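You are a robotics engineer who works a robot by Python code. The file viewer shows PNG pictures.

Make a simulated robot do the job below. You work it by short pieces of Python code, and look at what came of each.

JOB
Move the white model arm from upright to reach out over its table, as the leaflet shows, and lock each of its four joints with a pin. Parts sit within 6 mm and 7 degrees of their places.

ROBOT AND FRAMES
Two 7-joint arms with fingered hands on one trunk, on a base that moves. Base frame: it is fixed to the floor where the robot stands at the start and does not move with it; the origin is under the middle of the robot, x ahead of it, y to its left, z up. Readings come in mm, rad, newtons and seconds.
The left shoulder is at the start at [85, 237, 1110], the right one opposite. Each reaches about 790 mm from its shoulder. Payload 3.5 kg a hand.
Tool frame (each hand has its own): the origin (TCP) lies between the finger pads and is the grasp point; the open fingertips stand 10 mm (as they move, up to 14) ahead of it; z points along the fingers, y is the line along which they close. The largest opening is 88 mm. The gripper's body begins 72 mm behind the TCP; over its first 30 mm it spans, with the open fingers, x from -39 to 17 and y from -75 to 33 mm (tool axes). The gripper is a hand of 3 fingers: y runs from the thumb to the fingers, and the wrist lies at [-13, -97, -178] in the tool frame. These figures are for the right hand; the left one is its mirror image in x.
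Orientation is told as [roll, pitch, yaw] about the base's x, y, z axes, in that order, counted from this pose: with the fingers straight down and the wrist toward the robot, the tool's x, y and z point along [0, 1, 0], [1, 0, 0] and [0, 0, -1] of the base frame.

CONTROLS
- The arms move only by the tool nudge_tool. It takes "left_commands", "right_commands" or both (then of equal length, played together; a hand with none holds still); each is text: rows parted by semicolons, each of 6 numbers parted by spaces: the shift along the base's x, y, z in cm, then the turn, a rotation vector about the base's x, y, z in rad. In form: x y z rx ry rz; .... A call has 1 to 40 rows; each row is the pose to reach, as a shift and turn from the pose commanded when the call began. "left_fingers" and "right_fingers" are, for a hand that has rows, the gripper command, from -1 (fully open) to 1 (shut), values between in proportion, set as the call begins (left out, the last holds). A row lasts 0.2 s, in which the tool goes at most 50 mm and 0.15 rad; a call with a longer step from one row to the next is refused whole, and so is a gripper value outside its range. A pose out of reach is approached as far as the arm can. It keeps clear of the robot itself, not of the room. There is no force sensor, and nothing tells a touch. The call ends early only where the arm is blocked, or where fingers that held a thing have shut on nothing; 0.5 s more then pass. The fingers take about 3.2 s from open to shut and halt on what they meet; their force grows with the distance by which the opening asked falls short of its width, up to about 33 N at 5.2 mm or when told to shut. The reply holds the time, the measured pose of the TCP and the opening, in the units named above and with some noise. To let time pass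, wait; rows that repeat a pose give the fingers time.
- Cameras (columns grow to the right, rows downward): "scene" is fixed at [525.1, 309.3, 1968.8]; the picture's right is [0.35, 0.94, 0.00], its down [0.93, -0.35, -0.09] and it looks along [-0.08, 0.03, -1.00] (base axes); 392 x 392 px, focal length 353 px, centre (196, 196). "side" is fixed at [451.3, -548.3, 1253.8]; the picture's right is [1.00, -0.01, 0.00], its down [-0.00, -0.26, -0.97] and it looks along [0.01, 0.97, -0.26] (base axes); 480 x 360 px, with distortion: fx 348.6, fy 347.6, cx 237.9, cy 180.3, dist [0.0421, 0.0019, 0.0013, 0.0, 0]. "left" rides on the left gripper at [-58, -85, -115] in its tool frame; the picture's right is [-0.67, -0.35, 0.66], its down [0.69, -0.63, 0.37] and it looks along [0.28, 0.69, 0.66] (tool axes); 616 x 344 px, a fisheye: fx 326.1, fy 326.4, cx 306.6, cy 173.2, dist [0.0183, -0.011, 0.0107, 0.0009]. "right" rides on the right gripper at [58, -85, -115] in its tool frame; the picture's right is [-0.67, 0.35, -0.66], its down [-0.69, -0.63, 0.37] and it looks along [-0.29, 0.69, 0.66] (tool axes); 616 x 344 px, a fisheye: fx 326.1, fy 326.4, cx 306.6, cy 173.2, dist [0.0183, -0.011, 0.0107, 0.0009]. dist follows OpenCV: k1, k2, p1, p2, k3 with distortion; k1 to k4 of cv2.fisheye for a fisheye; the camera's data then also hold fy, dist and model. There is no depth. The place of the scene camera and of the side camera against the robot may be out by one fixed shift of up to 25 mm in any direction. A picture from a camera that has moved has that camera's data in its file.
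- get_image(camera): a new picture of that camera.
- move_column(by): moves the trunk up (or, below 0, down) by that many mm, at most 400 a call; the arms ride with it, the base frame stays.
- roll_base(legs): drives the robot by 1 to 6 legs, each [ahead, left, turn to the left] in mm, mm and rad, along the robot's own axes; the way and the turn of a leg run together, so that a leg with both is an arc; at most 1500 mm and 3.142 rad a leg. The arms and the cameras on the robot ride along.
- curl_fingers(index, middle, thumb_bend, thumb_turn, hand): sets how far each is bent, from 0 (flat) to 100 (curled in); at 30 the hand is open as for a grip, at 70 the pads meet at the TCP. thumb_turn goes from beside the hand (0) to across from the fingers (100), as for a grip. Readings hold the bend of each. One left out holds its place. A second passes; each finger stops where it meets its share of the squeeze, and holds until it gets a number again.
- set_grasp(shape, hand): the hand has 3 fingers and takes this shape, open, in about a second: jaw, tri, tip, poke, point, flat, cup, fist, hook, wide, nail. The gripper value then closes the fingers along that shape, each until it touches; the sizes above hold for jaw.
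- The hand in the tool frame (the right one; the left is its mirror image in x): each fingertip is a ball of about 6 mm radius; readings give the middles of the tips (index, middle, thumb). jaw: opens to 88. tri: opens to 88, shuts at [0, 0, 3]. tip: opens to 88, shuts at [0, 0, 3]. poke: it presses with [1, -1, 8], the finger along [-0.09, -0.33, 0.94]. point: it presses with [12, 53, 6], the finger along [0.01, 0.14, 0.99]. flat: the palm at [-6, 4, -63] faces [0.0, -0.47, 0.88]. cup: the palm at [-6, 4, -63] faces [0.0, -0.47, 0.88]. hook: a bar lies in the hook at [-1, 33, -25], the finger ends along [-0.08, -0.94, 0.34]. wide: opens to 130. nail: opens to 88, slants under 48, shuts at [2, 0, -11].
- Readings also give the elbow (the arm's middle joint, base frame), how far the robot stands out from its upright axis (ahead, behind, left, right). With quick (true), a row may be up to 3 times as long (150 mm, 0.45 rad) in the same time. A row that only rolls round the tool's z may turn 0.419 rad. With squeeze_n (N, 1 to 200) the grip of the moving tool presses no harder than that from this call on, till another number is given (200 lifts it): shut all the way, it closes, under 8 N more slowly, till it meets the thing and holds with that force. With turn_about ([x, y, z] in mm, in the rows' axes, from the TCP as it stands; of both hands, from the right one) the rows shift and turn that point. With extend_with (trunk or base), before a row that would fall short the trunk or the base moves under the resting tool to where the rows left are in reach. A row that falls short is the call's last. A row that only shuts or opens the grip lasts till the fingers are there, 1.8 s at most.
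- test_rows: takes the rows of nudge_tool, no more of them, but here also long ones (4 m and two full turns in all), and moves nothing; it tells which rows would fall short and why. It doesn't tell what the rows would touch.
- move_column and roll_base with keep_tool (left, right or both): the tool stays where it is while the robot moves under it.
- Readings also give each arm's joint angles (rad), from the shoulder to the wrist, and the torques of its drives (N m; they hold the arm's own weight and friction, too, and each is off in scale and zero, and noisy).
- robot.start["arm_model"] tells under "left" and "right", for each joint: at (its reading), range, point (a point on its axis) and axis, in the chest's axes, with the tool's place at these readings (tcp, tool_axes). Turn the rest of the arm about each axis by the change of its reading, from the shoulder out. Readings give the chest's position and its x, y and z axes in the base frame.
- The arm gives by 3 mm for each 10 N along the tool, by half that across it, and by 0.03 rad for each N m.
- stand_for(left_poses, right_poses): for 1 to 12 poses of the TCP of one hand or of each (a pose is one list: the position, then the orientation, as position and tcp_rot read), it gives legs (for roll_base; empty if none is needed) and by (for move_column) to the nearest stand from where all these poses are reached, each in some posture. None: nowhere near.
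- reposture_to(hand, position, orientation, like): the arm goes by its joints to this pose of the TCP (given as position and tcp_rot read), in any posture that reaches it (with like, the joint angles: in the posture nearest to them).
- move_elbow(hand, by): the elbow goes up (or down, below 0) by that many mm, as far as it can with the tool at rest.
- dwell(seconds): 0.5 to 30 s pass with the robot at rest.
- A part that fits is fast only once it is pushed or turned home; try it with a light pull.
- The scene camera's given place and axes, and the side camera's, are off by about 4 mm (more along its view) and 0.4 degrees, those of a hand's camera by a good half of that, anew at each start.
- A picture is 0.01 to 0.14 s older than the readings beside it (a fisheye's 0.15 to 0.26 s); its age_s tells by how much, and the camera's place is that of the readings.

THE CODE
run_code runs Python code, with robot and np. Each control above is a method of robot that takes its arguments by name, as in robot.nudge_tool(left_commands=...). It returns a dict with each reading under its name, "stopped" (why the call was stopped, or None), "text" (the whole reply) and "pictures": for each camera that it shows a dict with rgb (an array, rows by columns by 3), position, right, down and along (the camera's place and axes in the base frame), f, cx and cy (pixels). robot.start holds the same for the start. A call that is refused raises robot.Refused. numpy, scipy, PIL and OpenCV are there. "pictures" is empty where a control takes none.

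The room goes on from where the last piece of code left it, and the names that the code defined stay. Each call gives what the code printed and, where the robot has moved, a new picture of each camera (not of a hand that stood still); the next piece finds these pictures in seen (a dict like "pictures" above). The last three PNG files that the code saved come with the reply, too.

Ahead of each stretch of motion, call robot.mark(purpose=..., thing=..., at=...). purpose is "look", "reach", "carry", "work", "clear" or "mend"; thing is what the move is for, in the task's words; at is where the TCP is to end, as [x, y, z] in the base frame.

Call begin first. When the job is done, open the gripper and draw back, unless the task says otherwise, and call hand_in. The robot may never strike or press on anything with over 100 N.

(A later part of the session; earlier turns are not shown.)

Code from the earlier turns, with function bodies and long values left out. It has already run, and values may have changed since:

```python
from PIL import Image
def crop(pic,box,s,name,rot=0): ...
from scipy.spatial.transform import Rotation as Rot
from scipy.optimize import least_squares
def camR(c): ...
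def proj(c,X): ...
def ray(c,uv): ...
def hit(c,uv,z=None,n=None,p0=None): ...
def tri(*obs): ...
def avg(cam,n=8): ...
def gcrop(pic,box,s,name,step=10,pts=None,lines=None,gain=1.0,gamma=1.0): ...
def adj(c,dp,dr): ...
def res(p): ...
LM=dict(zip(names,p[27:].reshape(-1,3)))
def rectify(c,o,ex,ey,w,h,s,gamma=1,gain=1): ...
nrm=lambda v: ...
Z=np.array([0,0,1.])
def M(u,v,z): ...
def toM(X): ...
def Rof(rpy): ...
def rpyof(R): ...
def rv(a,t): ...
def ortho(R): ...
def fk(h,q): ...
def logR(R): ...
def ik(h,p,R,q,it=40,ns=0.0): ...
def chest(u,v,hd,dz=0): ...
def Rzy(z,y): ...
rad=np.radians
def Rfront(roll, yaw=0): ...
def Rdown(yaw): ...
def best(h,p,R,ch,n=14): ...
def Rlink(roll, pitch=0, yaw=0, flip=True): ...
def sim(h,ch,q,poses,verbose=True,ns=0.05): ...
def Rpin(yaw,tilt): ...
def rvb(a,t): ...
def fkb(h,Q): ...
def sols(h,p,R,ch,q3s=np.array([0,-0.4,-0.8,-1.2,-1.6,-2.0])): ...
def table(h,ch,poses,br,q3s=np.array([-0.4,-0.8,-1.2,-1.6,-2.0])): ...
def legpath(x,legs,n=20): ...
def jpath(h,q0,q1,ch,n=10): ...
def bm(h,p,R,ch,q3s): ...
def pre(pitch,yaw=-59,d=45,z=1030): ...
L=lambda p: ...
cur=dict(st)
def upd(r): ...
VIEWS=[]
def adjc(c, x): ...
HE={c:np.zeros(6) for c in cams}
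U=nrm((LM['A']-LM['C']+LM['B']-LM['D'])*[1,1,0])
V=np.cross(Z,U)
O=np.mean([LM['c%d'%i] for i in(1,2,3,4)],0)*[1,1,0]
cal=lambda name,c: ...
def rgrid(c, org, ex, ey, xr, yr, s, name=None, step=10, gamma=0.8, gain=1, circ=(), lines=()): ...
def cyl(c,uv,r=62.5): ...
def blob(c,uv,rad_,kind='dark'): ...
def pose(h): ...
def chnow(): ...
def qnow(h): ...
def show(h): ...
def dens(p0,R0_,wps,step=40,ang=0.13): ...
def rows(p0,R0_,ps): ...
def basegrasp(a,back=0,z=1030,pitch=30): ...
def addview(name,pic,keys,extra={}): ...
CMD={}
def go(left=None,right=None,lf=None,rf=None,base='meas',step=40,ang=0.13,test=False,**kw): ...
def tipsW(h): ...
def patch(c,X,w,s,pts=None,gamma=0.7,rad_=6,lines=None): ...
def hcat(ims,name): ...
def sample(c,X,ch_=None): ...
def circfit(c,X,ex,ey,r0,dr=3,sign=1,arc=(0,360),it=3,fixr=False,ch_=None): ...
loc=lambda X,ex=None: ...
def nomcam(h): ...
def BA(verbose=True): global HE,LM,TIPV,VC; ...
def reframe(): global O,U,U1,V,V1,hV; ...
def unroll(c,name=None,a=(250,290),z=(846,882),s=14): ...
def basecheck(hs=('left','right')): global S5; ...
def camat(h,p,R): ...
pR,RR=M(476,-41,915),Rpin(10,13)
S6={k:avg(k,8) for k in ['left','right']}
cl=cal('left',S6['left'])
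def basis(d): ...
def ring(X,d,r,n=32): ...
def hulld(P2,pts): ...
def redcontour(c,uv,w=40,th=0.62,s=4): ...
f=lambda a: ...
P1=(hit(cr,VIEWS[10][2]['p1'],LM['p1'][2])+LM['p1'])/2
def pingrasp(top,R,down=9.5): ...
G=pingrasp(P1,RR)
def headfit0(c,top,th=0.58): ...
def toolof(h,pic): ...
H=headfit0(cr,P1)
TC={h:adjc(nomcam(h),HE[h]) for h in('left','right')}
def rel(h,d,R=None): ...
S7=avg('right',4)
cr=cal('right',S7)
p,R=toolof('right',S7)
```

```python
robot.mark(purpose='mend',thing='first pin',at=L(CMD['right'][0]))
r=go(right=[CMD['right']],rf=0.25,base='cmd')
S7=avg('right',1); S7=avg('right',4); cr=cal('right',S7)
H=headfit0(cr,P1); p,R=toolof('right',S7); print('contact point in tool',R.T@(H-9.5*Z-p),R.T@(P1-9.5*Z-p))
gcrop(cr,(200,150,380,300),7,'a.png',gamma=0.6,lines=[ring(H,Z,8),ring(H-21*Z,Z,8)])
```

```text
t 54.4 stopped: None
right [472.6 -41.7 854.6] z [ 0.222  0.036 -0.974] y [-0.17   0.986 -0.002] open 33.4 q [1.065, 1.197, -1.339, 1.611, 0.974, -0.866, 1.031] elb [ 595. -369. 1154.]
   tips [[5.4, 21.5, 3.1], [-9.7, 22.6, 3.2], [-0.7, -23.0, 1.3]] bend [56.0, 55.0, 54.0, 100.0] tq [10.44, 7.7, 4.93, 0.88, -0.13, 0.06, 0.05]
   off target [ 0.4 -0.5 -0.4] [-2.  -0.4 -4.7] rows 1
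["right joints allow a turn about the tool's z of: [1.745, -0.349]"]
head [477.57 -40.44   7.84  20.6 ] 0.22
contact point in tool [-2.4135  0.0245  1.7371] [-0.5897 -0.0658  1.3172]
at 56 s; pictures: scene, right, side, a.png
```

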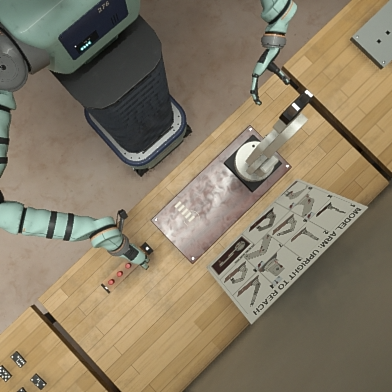

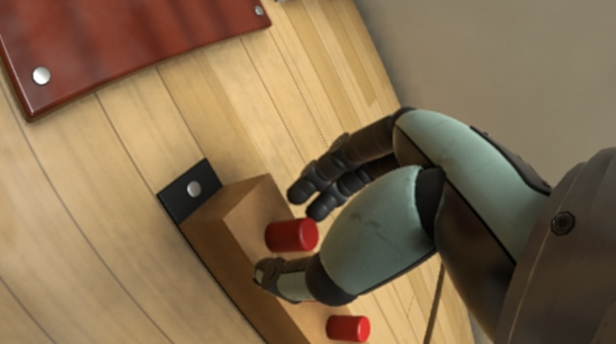

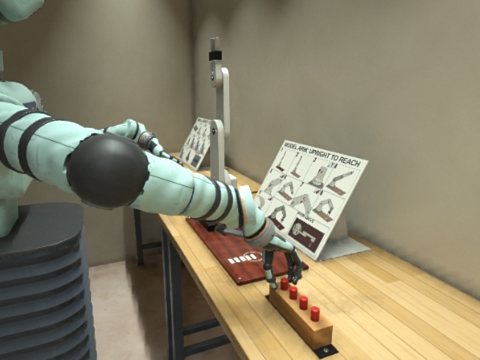

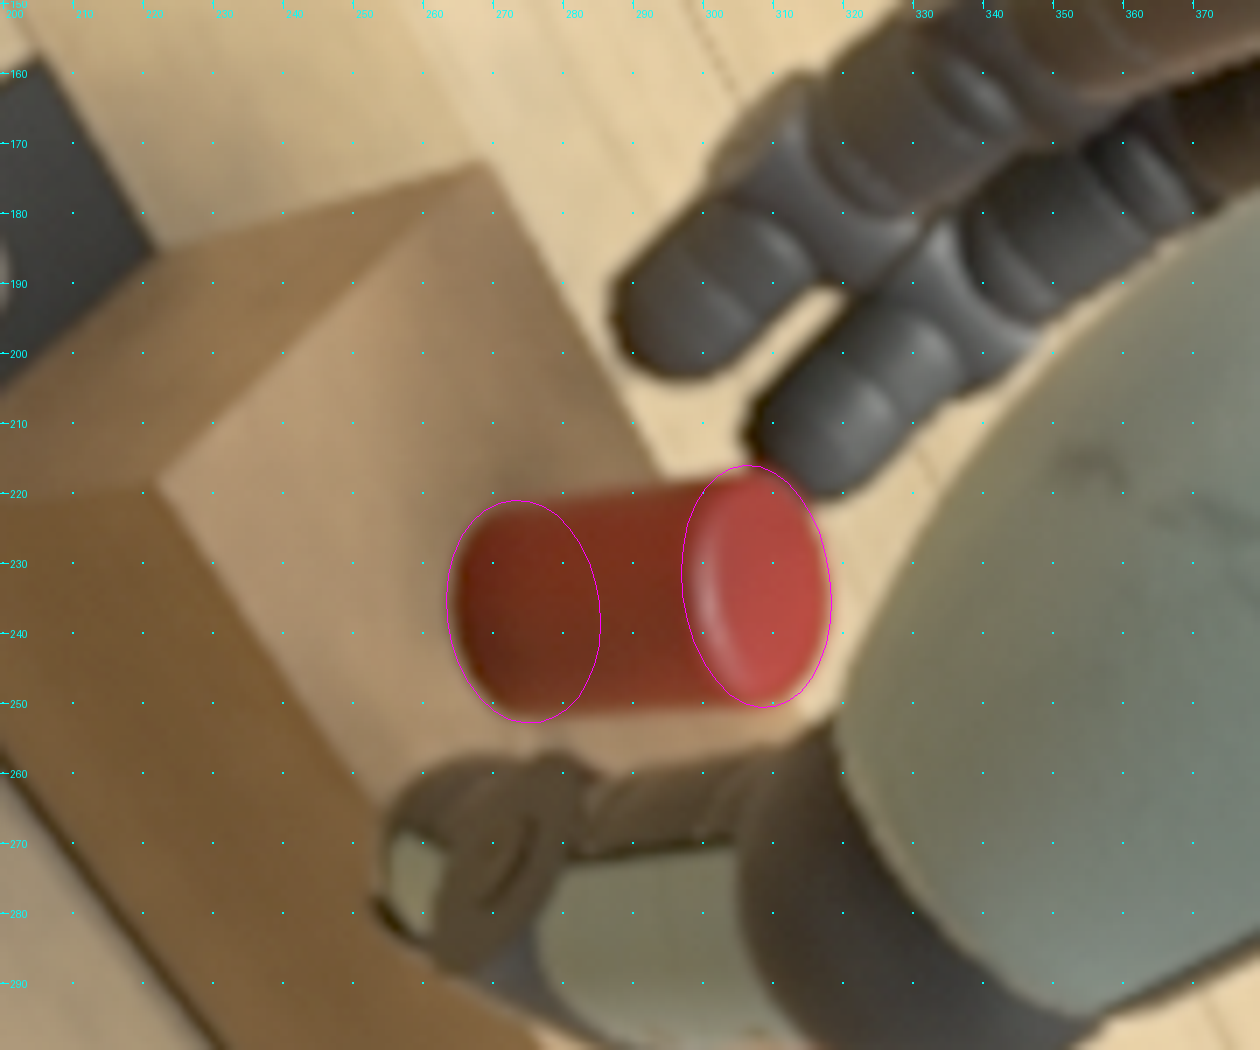

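```python
r=go(right=[rel('right',0.3*Z-2.2*RR[:,0])]*2,rf=1,base='cmd',squeeze_n=10)
r=go(right=[CMD['right']],rf=1,base='cmd')
def strip(cam,box,n,s,name,gamma=0.6):
    ims=[]
    for i in range(n):
        rr=robot.get_image(camera=cam); gcrop(rr['pictures'][cam],box,s,'/tmp/p.bmp',gamma=gamma,step=20); ims.append(Image.open('/tmp/p.bmp').copy())
    hcat([ims[0],ims[n//2],ims[-1]],name)
strip('right',(245,185,345,285),9,5,'a.png')
gcrop(cal('side',avg('side',4)),(240,230,330,320),10,'b.png')
```

```text
t 58.5 stopped: None
right [476.3 -41.3 856.4] z [ 0.222  0.036 -0.974] y [-0.17   0.986 -0.002] open 19.1 q [1.063, 1.203, -1.339, 1.613, 0.977, -0.862, 1.026] elb [ 590. -372. 1157.]
   tips [[4.6, 14.8, 2.2], [-9.8, 13.3, 3.4], [0.6, -16.7, 2.3]] bend [62.0, 63.0, 60.0, 100.0] tq [10.71, 7.76, 5.07, 0.74, -0.14, 0.03, 0.06]
   off target [ 2.  -0.5  0.6] [-2.  -0.4 -4.7] rows 2
["right joints allow a turn about the tool's z of: [1.745, -0.349]"]
t 59.3 stopped: None
right [476.4 -41.2 856.3] z [ 0.221  0.036 -0.975] y [-0.17   0.986 -0.002] open 11.1 q [1.063, 1.203, -1.339, 1.613, 0.977, -0.86, 1.026] elb [ 590. -372. 1157.]
   tips [[4.7, 11.4, 3.3], [-9.2, 9.0, 2.6], [-0.1, -12.6, 2.5]] bend [66.0, 68.0, 64.0, 100.0] tq [10.44, 7.52, 5.04, 0.34, -0.19, -0.02, 0.01]
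   off target [ 2.1 -0.4  0.5] [-2.1  0.5 -4.7] rows 1
["right joints allow a turn about the tool's z of: [1.745, -0.349]"]
at 63 s; pictures: scene, right, side, a.png, b.png
```

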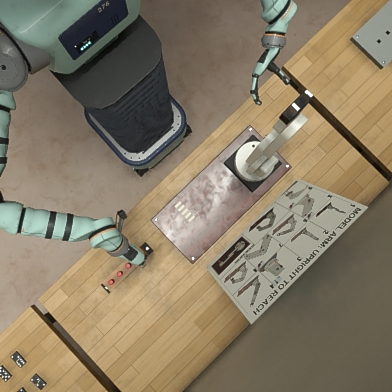

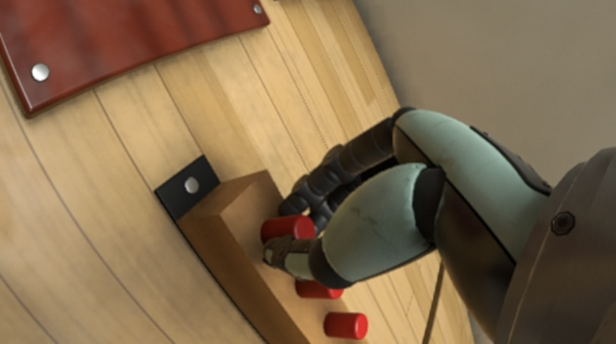

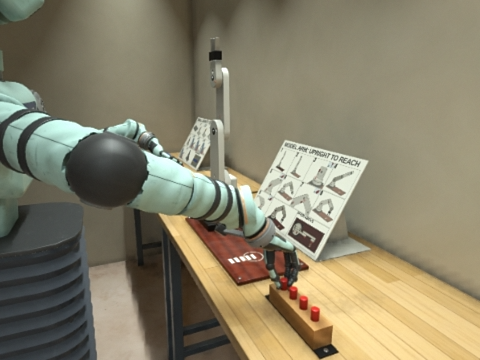

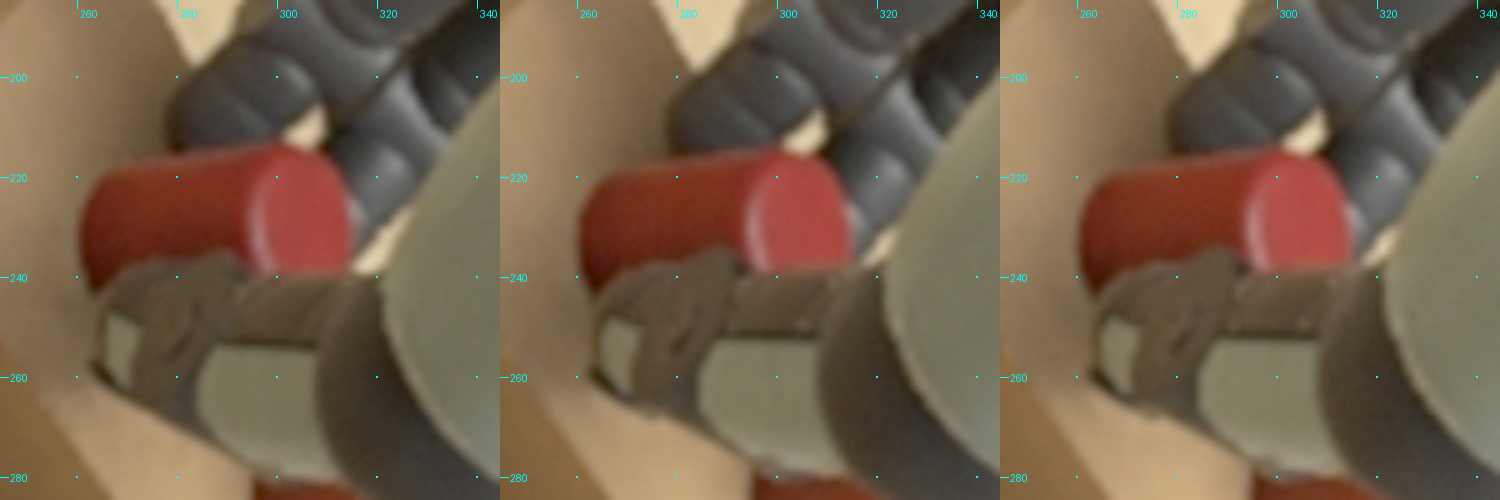

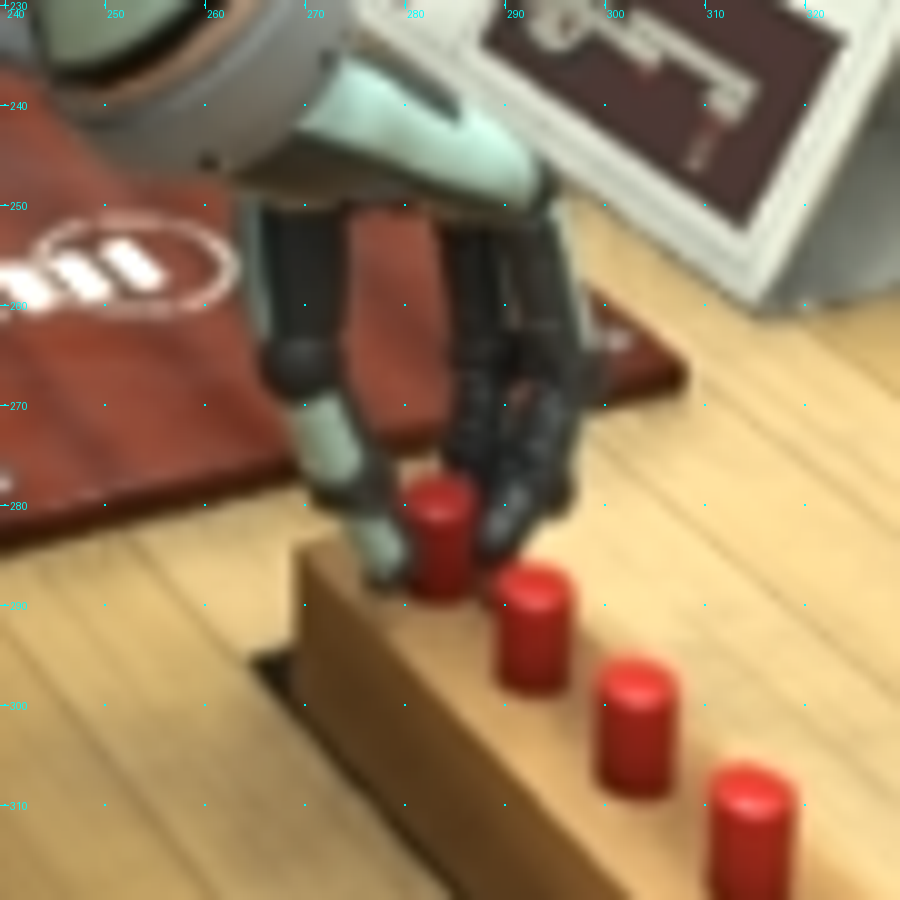

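```python
robot.mark(purpose='carry',thing='first pin, to the base joint',at=L(LM['bh1']+15*Z))
GR=CMD['right']; Sg=avg('right',3)
r=go(right=[rel('right',d*Z) for d in(3,9,16)],base='cmd')
t_=np.array(cur['right_fingertips'])
if abs(t_[2,0])<2.5 and cur['right_opening']>7:
    r=go(right=[rel('right',d*Z) for d in(8,17,26)],base='cmd')
strip('right',(195,185,345,285),7,4,'a.png')
S8={k:avg(k,5) for k in['right','side']}
gcrop(cal('side',S8['side']),(250,225,320,305),12,'b.png'); gcrop(S8['right'],(200,180,340,290),9,'c.png',gamma=0.7)
```

```text
t 64.6 stopped: None
right [475.3 -40.3 871.8] z [ 0.222  0.036 -0.974] y [-0.167  0.986 -0.002] open 7.6 q [1.086, 1.225, -1.333, 1.639, 1.018, -0.888, 1.019] elb [ 594. -374. 1164.]
   tips [[4.7, 11.4, 3.3], [-9.5, 8.7, 4.4], [-0.1, -12.0, 3.4]] bend [66.0, 67.0, 66.0, 100.0] tq [11.19, 7.08, 4.98, 0.27, -0.13, 0.04, 0.03]
   off target [ 1.   0.5 -0. ] [-2.  -0.4 -7.7] rows 3
["right joints allow a turn about the tool's z of: [2.269, -0.349]"]
t 65.7 stopped: None
right [474.7 -40.8 898.4] z [ 0.22   0.037 -0.975] y [-0.17   0.986 -0.001] open 7.6 q [1.127, 1.265, -1.321, 1.684, 1.087, -0.932, 1.0] elb [ 603. -375. 1178.]
   tips [[4.7, 11.4, 3.3], [-9.5, 8.7, 4.4], [-0.1, -12.0, 3.4]] bend [66.0, 67.0, 66.0, 100.0] tq [11.02, 7.17, 5.29, 0.34, -0.1, 0.04, 0.02]
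   off target [ 0.4 -0.   0.6] [-1.3  1.7 -4.7] rows 3
["right joints allow a turn about the tool's z of: [1.571, -1.92]"]
at 70 s; pictures: scene, right, side, a.png, b.png, c.png
```

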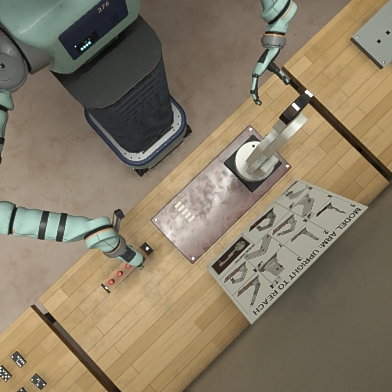

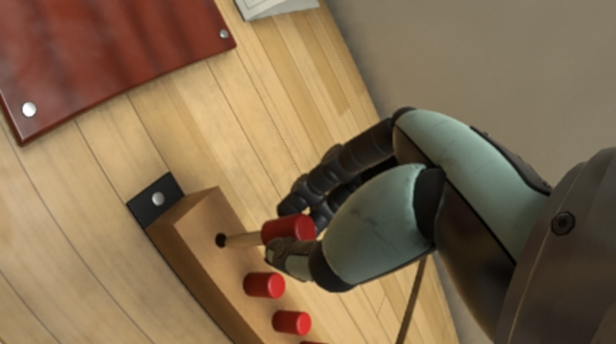

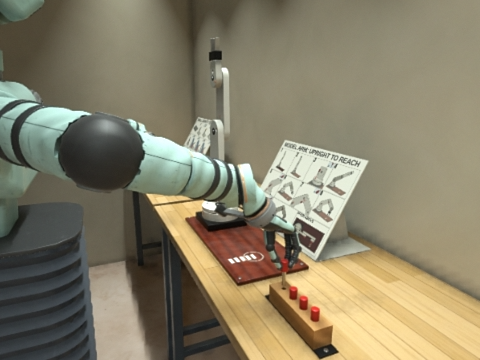

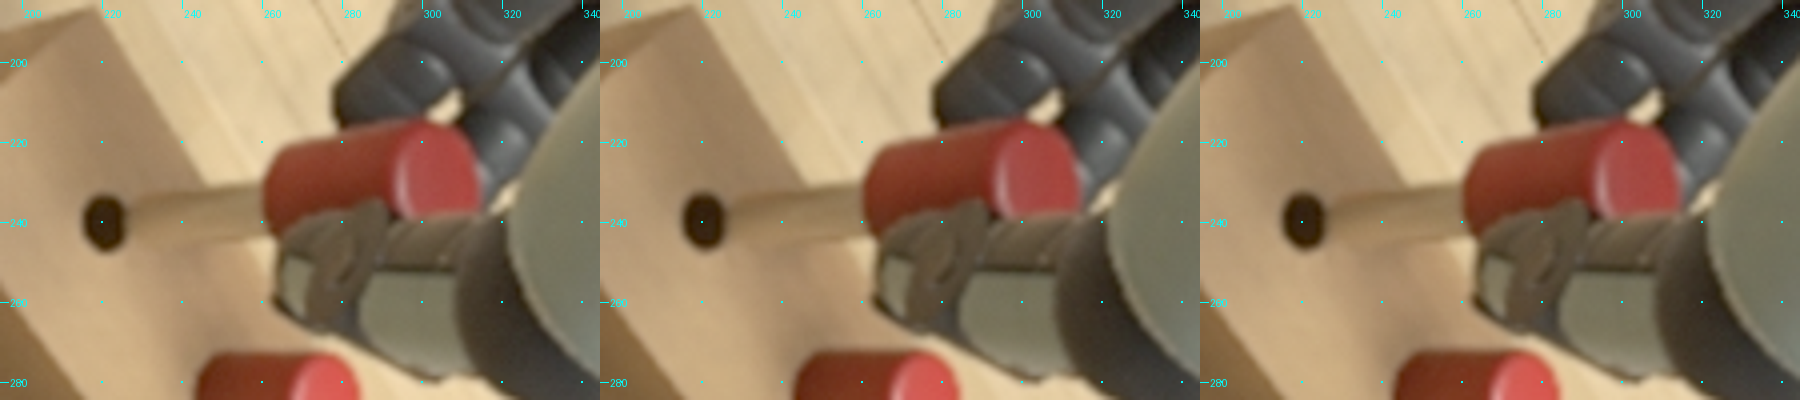

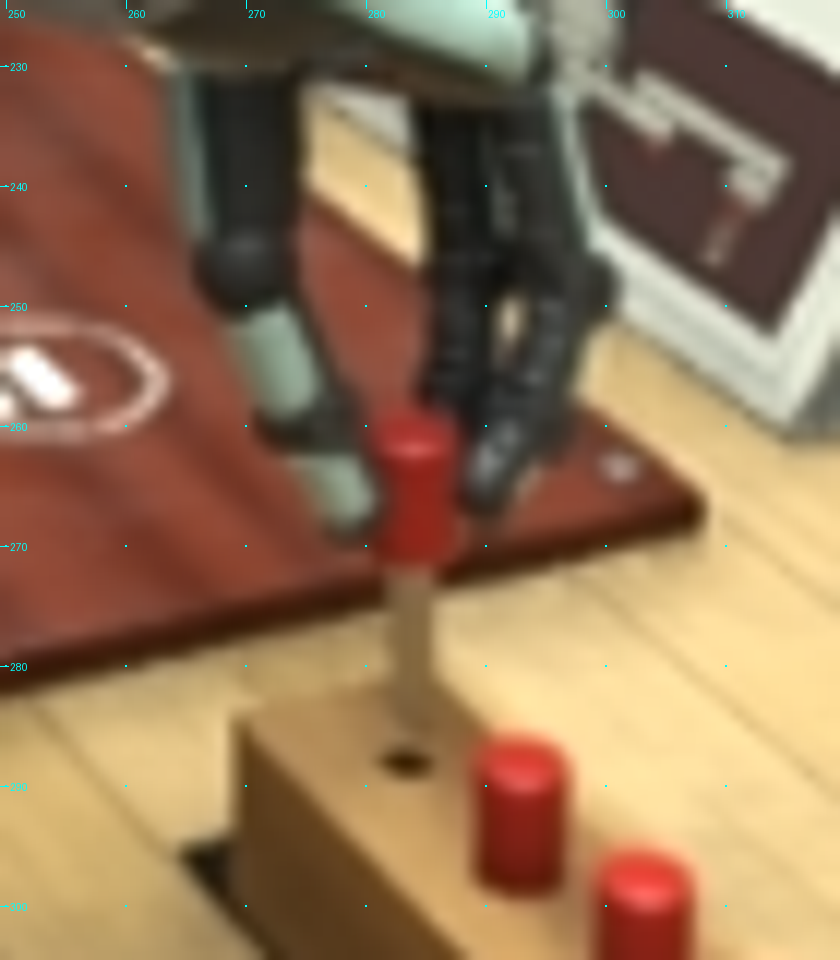

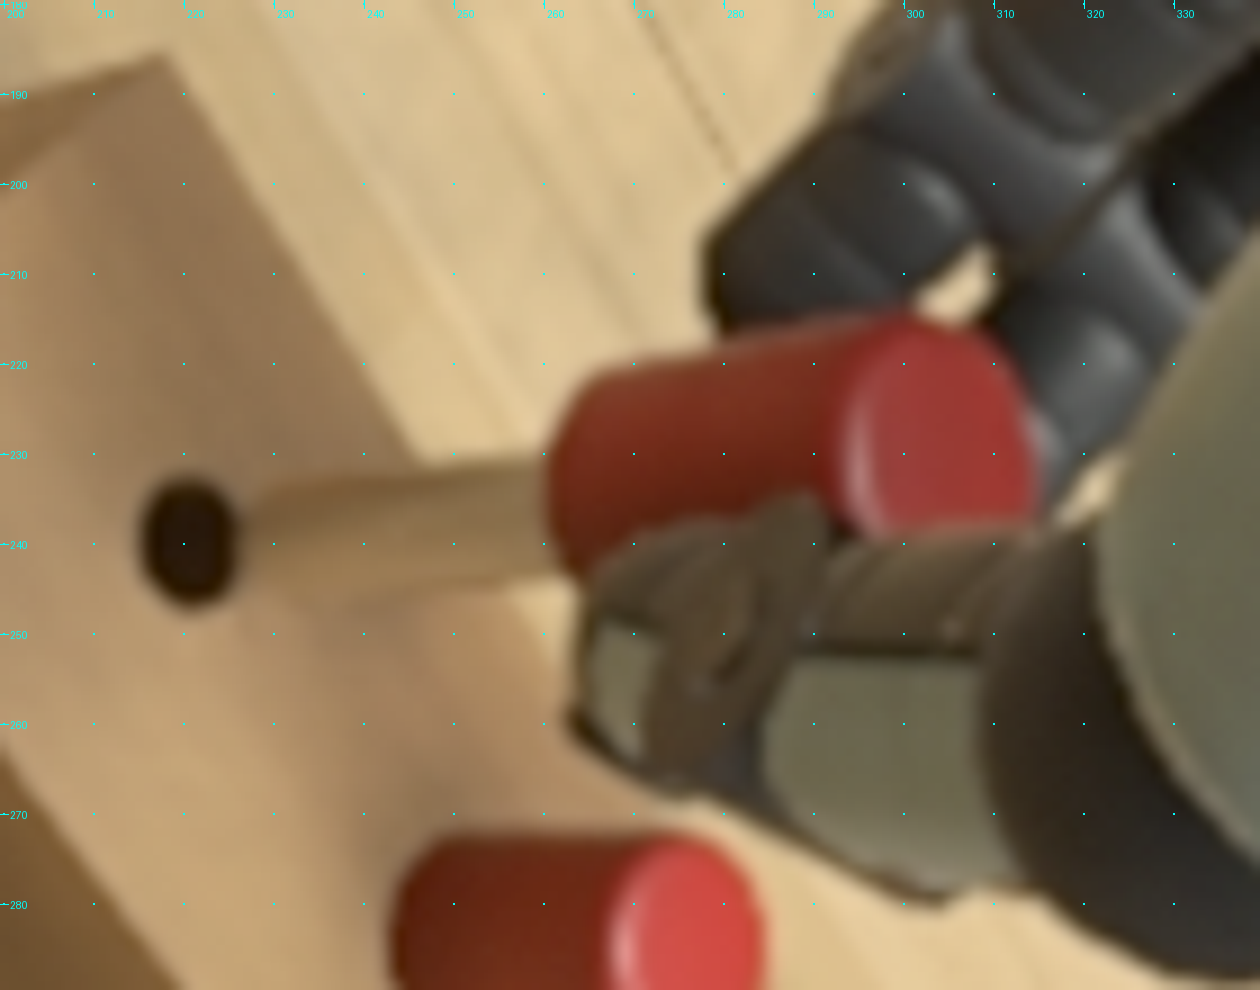

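```python
cr=cal('right',S8['right']); cs=cal('side',S8['side']); p,R=toolof('right',S8['right'])
hh=tri((cr,(220.5,239.7)),(cs,(283.2,288))); print('holder hole',toM(hh[0]),hh[1],R.T@(hh[0]-p))
tt=tri((cr,(229.5,240)),(cs,(283.8,285))); print('tip',toM(tt[0]),tt[1],R.T@(tt[0]-p))
from scipy.interpolate import CubicSpline
def smooth(h,pts,Rend,vmax=44,amax=0.13,rspan=(0,1),base='cmd'):
    p0,Ra=CMD[h] if base=='cmd' else pose(h); Pn=np.array([p0]+list(pts)); s=np.r_[0,np.cumsum(np.linalg.norm(np.diff(Pn,axis=0),axis=1))]; s/=s[-1]
    from scipy.interpolate import PchipInterpolator
    sp=PchipInterpolator(s,(Pn-O)@np.array([U,V,Z]).T); u=np.linspace(0,1,400); PP=sp(u)@np.array([U,V,Z])+O; w=logR(Rend@Ra.T)
    fr=np.clip((u-rspan[0])/(rspan[1]-rspan[0]),0,1); fr=0.6*fr+0.4*(3*fr**2-2*fr**3)
    cst=np.r_[0,np.cumsum(np.maximum(np.linalg.norm(np.diff(PP,axis=0),axis=1)/vmax,np.diff(fr)*np.linalg.norm(w)/amax))]
    n=int(np.ceil(cst[-1]+1.7)); v=np.ones(n); v[[0,-1]]=0.4
    if n>3: v[[1,-2]]=0.75
    k=np.cumsum(v)/v.sum()*cst[-1]; ui=np.interp(k,cst,u)
    return [(sp(x)@np.array([U,V,Z])+O,Rot.from_rotvec(w*np.interp(x,u,fr)).as_matrix()@Ra,50) for x in ui]
TIP=np.array([10.8,0.3,49.]); RB=Rpin(75,13)
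pre1=LM['bh1']+13*Z-12*V+2*U-RB@TIP; print(toM(pre1))
wp=smooth('right',[M(440,-48,925),M(250,-80,950),M(50,-80,950),pre1],RB,rspan=(0.03,0.85))
go(right=wp,base='cmd',ang=0.15,test=True); print([toM(w[0]).round().tolist() for w in wp])
```

```text
holder hole [475.5 -41.4 843. ] [array([ 1. , -0.5]), array([-0.2,  0.2])] [11.2895  0.5301 53.5483]
tip [476.6 -41.  850.4] [array([ 1.2, -0.7]), array([-0.3,  0.2])] [ 8.546   0.7598 46.5869]
[-27.1 -49.2 939.2]
14 rows: every row is in reach
right fingertips at the last pose, as now bent (base frame): [[350.0, 576.0, 936.0], [364.0, 575.0, 938.0], [357.0, 554.0, 938.0]]
[[462.0, -43.0, 910.0], [435.0, -49.0, 926.0], [394.0, -58.0, 936.0], [353.0, -67.0, 943.0], [311.0, -75.0, 948.0], [269.0, -79.0, 950.0], [229.0, -80.0, 950.0], [188.0, -80.0, 950.0], [144.0, -80.0, 950.0], [101.0, -80.0, 950.0], [58.0, -80.0, 950.0], [16.0, -72.0, 947.0], [-12.0, -57.0, 942.0], [-27.0, -49.0, 939.0]]
at 72 s; pictures: scene, side
```

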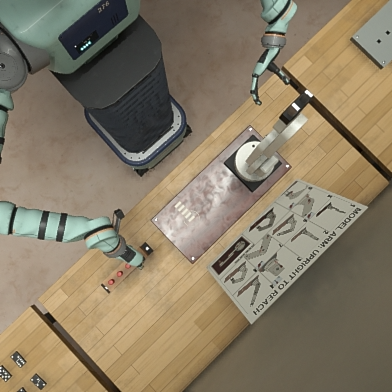

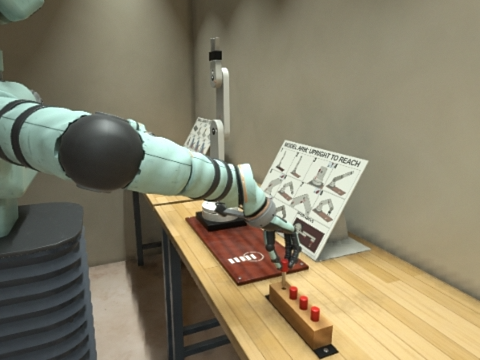

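```python
r=go(right=wp,base='cmd',ang=0.15)
def snap(hs=('left','right'),n=6):
    global SS,cl,cr
    robot.get_image(camera=hs[0]); robot.get_image(camera=hs[0])
    SS={k:avg(k,n) for k in hs}
    if 'left' in SS: cl=cal('left',SS['left'])
    if 'right' in SS: cr=cal('right',SS['right'])
snap(); p,R=toolof('right',SS['right']); X=np.array([p+R@TIP,LM['bh1']])
gcrop(cr,(180,170,340,300),8,'a.png',pts=X,gamma=0.8); gcrop(cl,(330,110,440,200),12,'b.png',pts=X,gamma=0.8)
```

```text
t 77.8 stopped: None
right [-26.2 -50.4 938.6] z [ 0.064  0.216 -0.974] y [-0.966  0.26  -0.006] open 9.5 q [1.522, 0.209, -1.328, 1.101, 1.562, -0.916, 0.063] elb [ 305. -246. 1153.]
   tips [[4.3, 9.9, 3.0], [-9.0, 8.2, 2.2], [-1.0, -11.8, 1.9]] bend [66.0, 68.0, 64.0, 100.0] tq [13.55, 3.93, 4.7, 1.22, 0.05, 0.31, 0.06]
   off target [ 0.9 -1.2 -0.6] [-1.5 -5.8 -1.7] rows 14
["right joints allow a turn about the tool's z of: [1.745, -0.524]"]
at 81 s; pictures: scene, right, side, a.png, b.png
```

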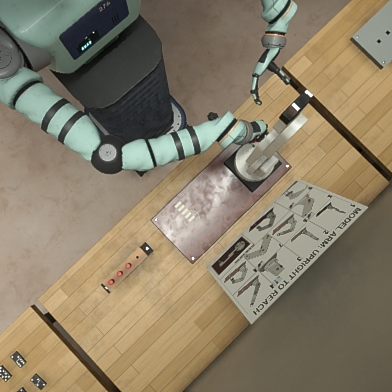

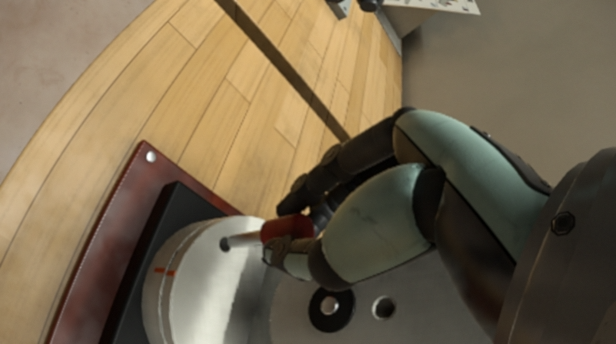

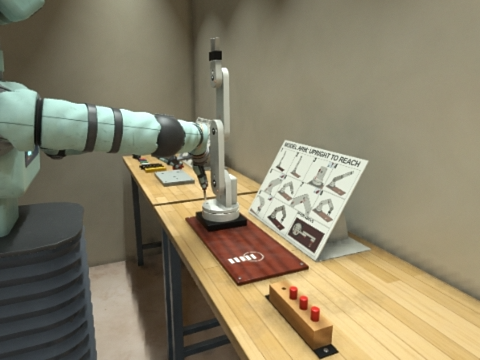

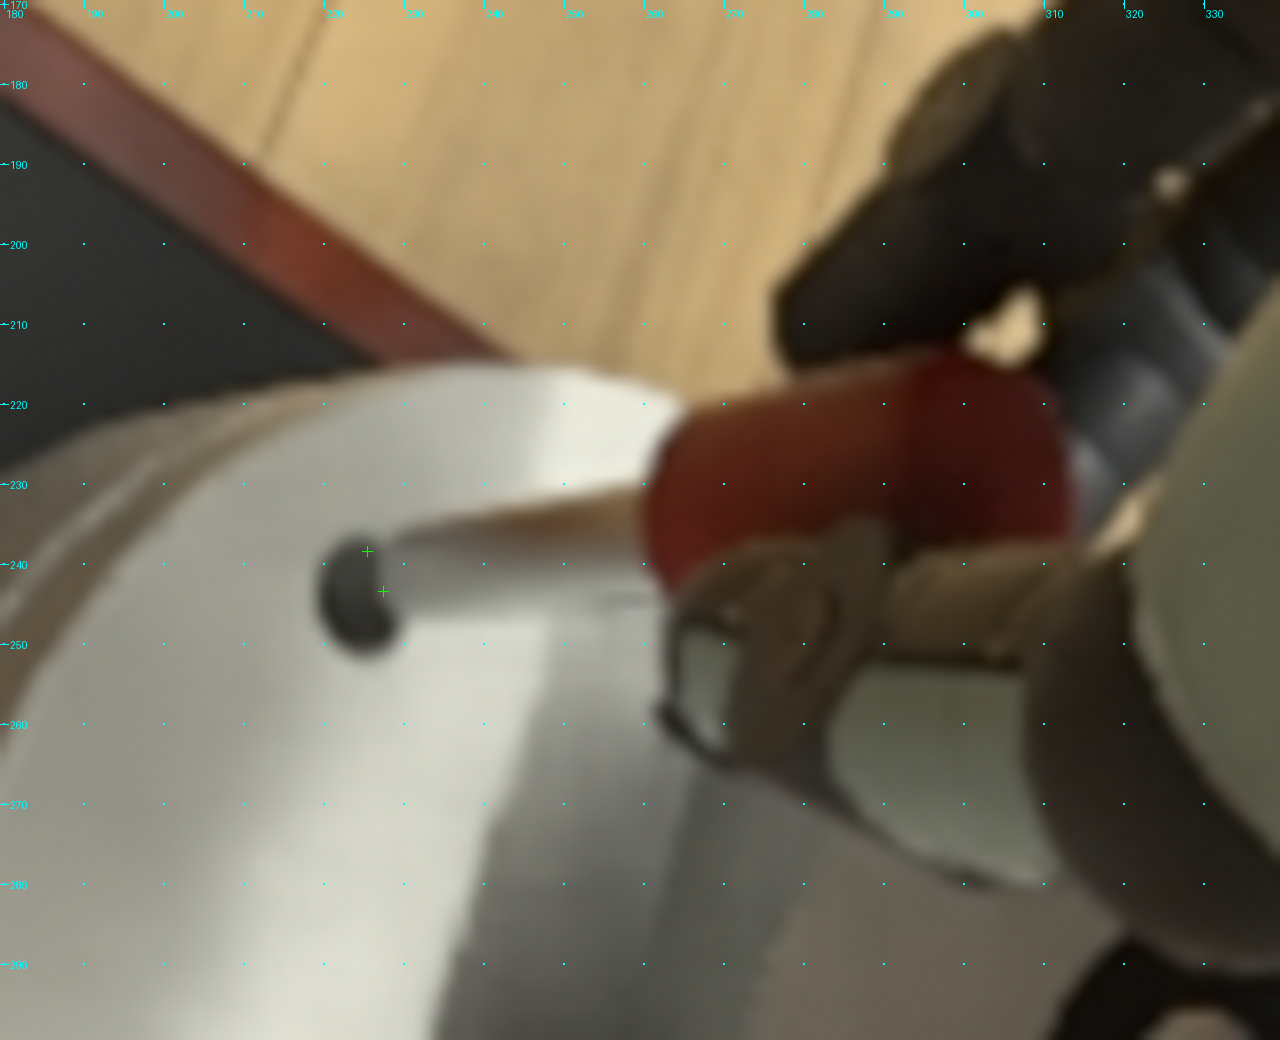

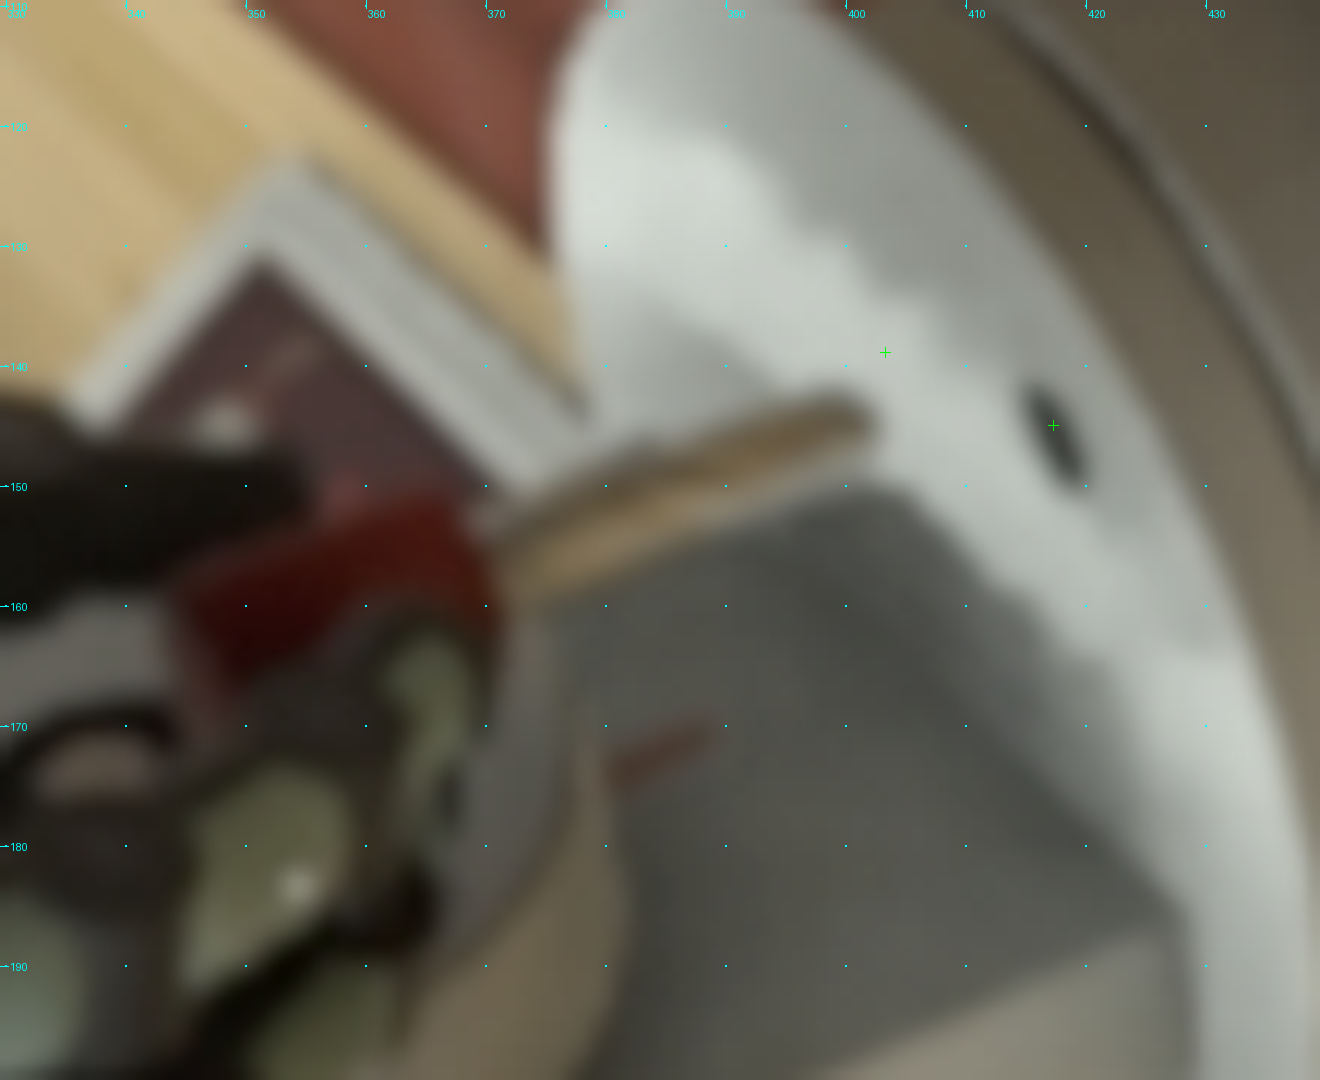

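```python
def register(c,obs,sp=1.2,sr=0.003,show_=True):
    Xs=np.array([o[0] for o in obs]); uv=np.array([o[1] for o in obs])
    s=least_squares(lambda x:np.r_[((proj(adjc(c,x),Xs)-uv)/0.3).ravel(),x[:3]/sp,x[3:]/sr],np.zeros(6),x_scale=[1]*3+[.003]*3)
    c2=adjc(c,s.x)
    if show_: print('reg',toM(O+c2['position']-c['position']),(s.x[3:]*1000).round(1),(proj(c2,Xs)-uv).round(1).tolist())
    return c2
a1=1.3; U1=rv(Z,rad(a1))@U; V1=rv(Z,rad(a1))@V; ZS=951.3; SC=O-20.7*V1+ZS*Z
X,r_,e=circfit(cr,SC,U1,Z,12.5); print(loc(X),r_,e)
cr2=register(cr,[(LM['bh1'],(224.4,244.3)),(LM['C'],blob(cr,(150,157),9,'bright')),(SC,proj(cr,X)[0]),(LM['dm'],blob(cr,proj(cr,LM['dm'])[0],7,'red'))])
cl2=register(cl,[(LM['bh1'],(417.5,146.1)),(LM['C'],np.array((507.3,94.5))-(0.3,0.1)),(LM['D'],(491.9,233.9)),(LM['dm'],(415.9,103.9))])
tip,e1=tri((cr2,(230,241.7)),(cl2,(401.3,145.2))); top,e2=tri((cr2,(302.5,229.5)),(cl2,(346,165.7))); d=nrm(tip-top)
print('tip',toM(tip),e1,'top',toM(top),e2,'len',np.linalg.norm(tip-top),'dir',toM(O+1000*d),'hole-tip',toM(O+LM['bh1']-tip))
def pinlines(top,d,Lp=57.,c=None):
    ls=[ring(top,d,8),ring(top+22*d,d,8),ring(top+22*d,d,3.8),ring(top+(Lp-2)*d,d,3.8),ring(top+Lp*d,d,2.5)]
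    if c is not None:
        n=nrm(np.cross(d,top-c['position'])); ls+=[np.array([top+22*d+s*n,top+(Lp-2)*d+s*n]) for s in(-3.8,3.8)]+[np.array([top+s*n,top+22*d+s*n]) for s in(-8,8)]
    return ls
Lp_=np.linalg.norm(tip-top)
gcrop(cr2,(205,200,325,270),11,'a.png',lines=pinlines(top,d,Lp_,cr2)+[ring(LM['bh1'],Z,4.5)],gamma=0.7)
n=nrm(np.cross(Z,cl2['position']-tip)); rgrid(cl2,tip*[1,1,0],n,Z,(-25,25),(865,960),12,'b.png',step=5)
unroll(cr2).save('c.png')
```

```text
[  0.82 949.5 ] 13.18637483375946 0.19251518011361313
reg [-1.3  0.4  0.9] [-2.5  3.2  0.8] [[0.2, 0.0], [0.3, 0.3], [0.1, -0.0], [-0.5, -0.2]]
reg [ 0.7 -0.4 -0.1] [ 1.2  0.5 -2.6] [[0.1, 0.2], [-0.2, 0.0], [0.1, -0.1], [-0.0, -0.2]]
tip [-26.5 -44.  891.5] [array([0.4, 0. ]), array([ 0.1, -0.2])] top [-26.9 -48.8 947.5] [array([-0.5,  0. ]), array([-0.1,  0.2])] len 56.20053380529406 dir [   7.    84.1 -996.4] hole-tip [ -2.7   7.4 -15.5]
marks: disc 271.23 drum 270.00 diff 1.23
at 81 s; pictures: a.png, b.png, c.png
```

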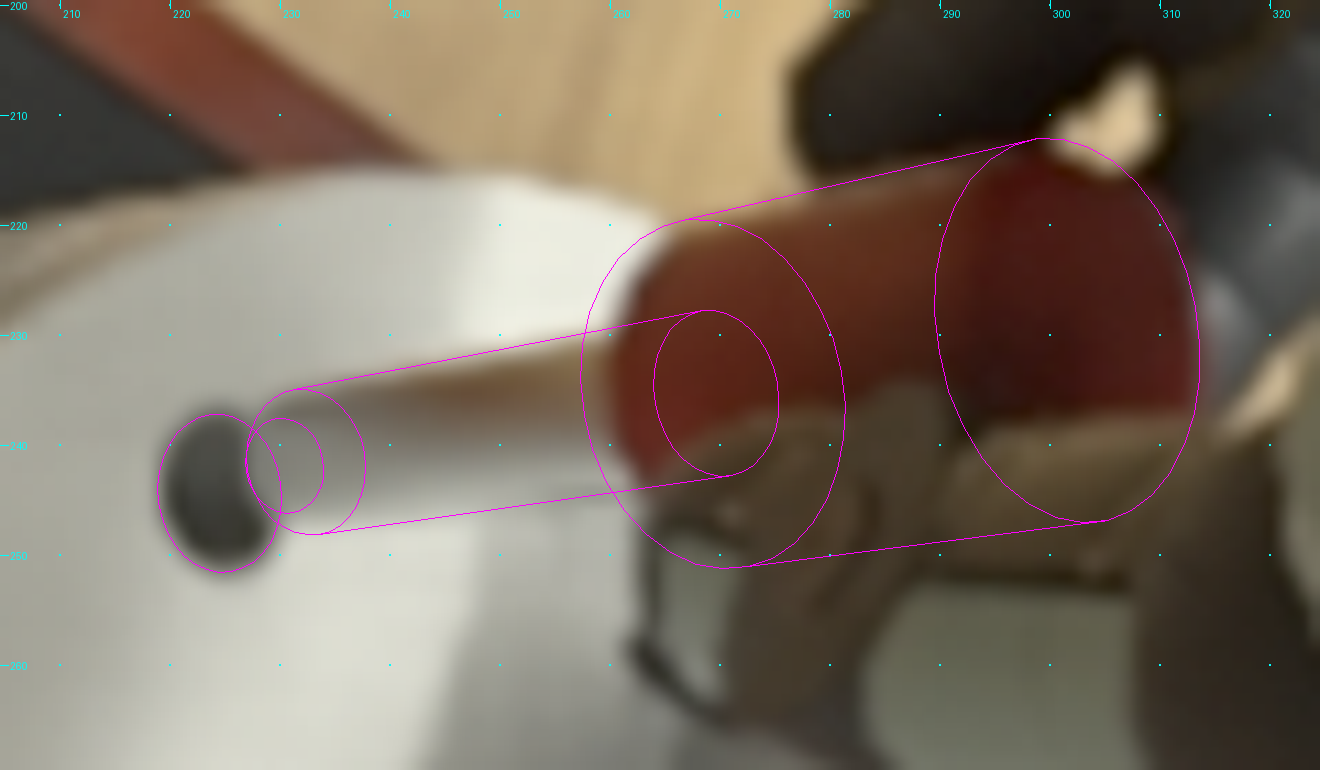

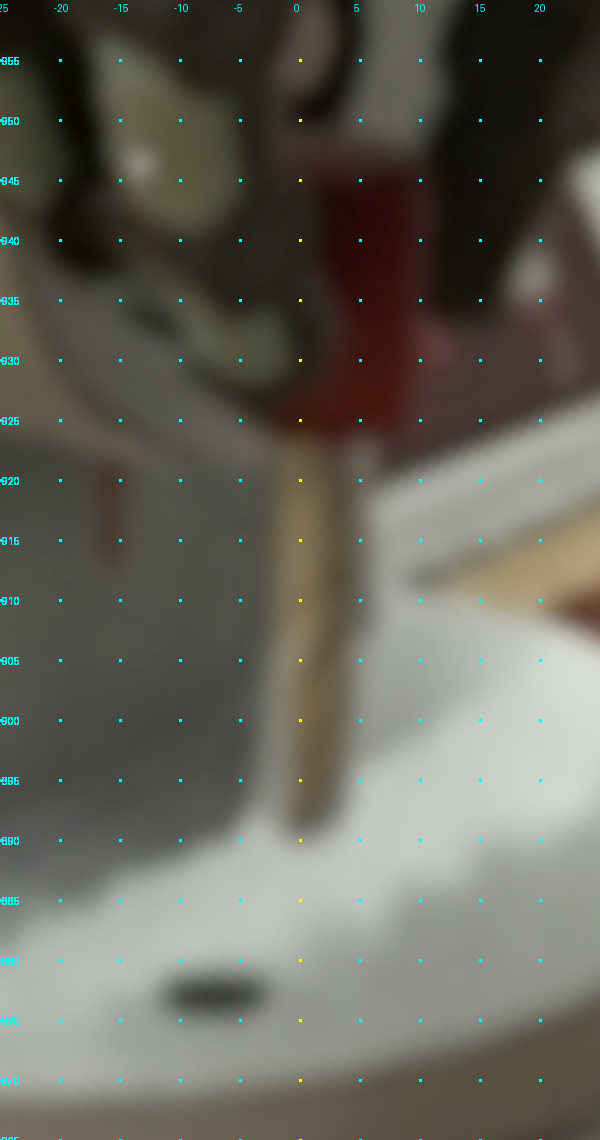

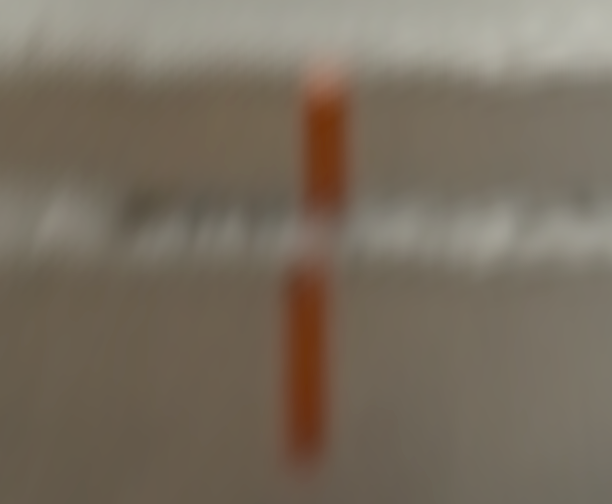

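```python
def intool(c,X,h='right'): return TC[h]['position']+camR(TC[h]).T@(camR(c)@(X-c['position']))
TIP=intool(cr2,tip); TOP=intool(cr2,top); print(TIP,TOP)
def tipmove(dtip,Rn=None):
    p,R=CMD['right']; Rn=R if Rn is None else Rn; return (p+dtip+R@TIP-Rn@TIP,Rn)
Rn=Rpin(71,11)
tgt=M(-29.4,-36.5,879.5)
r=go(right=[tipmove(tgt-tip,Rn)],base='cmd',step=5)
snap()
def views(ctr,axis=Z):
    ims=[]
    for c in(cl,cr):
        n=nrm(np.cross(axis,c['position']-ctr)); print('right of picture',toM(O+1000*n)/1000)
        ims.append(rgrid(c,ctr,n,axis,(-20,20),(-15,65),14,step=5,gamma=0.7))
    return ims
cr=register(cr,[(LM['C'],blob(cr,proj(cr,LM['C'])[0],9,'bright')),(SC,proj(cr,circfit(cr,SC,U1,Z,12.8)[0])[0]),(LM['dm'],blob(cr,proj(cr,LM['dm'])[0],7,'red'))])
cl=register(cl,[(LM['C'],blob(cl,(507,94.4),6,'bright')+(507,94.4)-blob(cl2,(507,94.4),6,'bright')),(LM['D'],blob(cl,(492,234),5,'bright')+(491.9,233.9)-blob(cl2,(492,234),5,'bright')),(LM['dm'],blob(cl,(416,104),6,'red')+(415.9,103.9)-blob(cl2,(416,104),6,'red'))])
hcat(views(LM['bh1']),'a.png'); gcrop(cr,(180,170,340,300),8,'b.png',gamma=0.8,lines=[ring(LM['bh1'],Z,4.5)])
def fromtool(c,x,h='right'): return c['position']+camR(c).T@(camR(TC[h])@(x-TC[h]['position']))
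print('tip by right camera',toM(fromtool(cr,TIP)))
```

```text
[ 7.5313  0.1207 47.8756] [-0.797  -0.8819 -7.6953]
t 84.2 stopped: None
right [-29.1 -39.6 927. ] z [ 0.065  0.176 -0.982] y [-0.945  0.327 -0.004] open 8.5 q [1.51, 0.162, -1.321, 0.998, 1.574, -0.906, 0.072] elb [ 294. -249. 1146.]
   tips [[4.3, 9.9, 3.0], [-7.9, 7.6, 3.3], [-0.3, -12.0, 1.8]] bend [66.0, 67.0, 65.0, 100.0] tq [13.78, 3.12, 4.19, 1.22, 0.03, 0.35, 0.08]
   off target [ 0.5  0.5 -0.3] [-4.1 -2.8 -1.9] rows 4
["right joints allow a turn about the tool's z of: [1.571, -0.524]"]
reg [-1.6  1.1  0. ] [-2.2  2.7 -0.4] [[0.2, 0.4], [0.1, -0.0], [-0.2, -0.3]]
reg [ 0.7 -0.5 -0. ] [ 1.1  0.9 -2.3] [[-0.1, 0.1], [0.2, -0.0], [-0.0, -0.2]]
right of picture [ 0.6412 -0.7674  0.    ]
right of picture [0.8854 0.4647 0.    ]
tip by right camera [-29.1 -36.3 879. ]
at 87 s; pictures: scene, right, side, a.png, b.png
```

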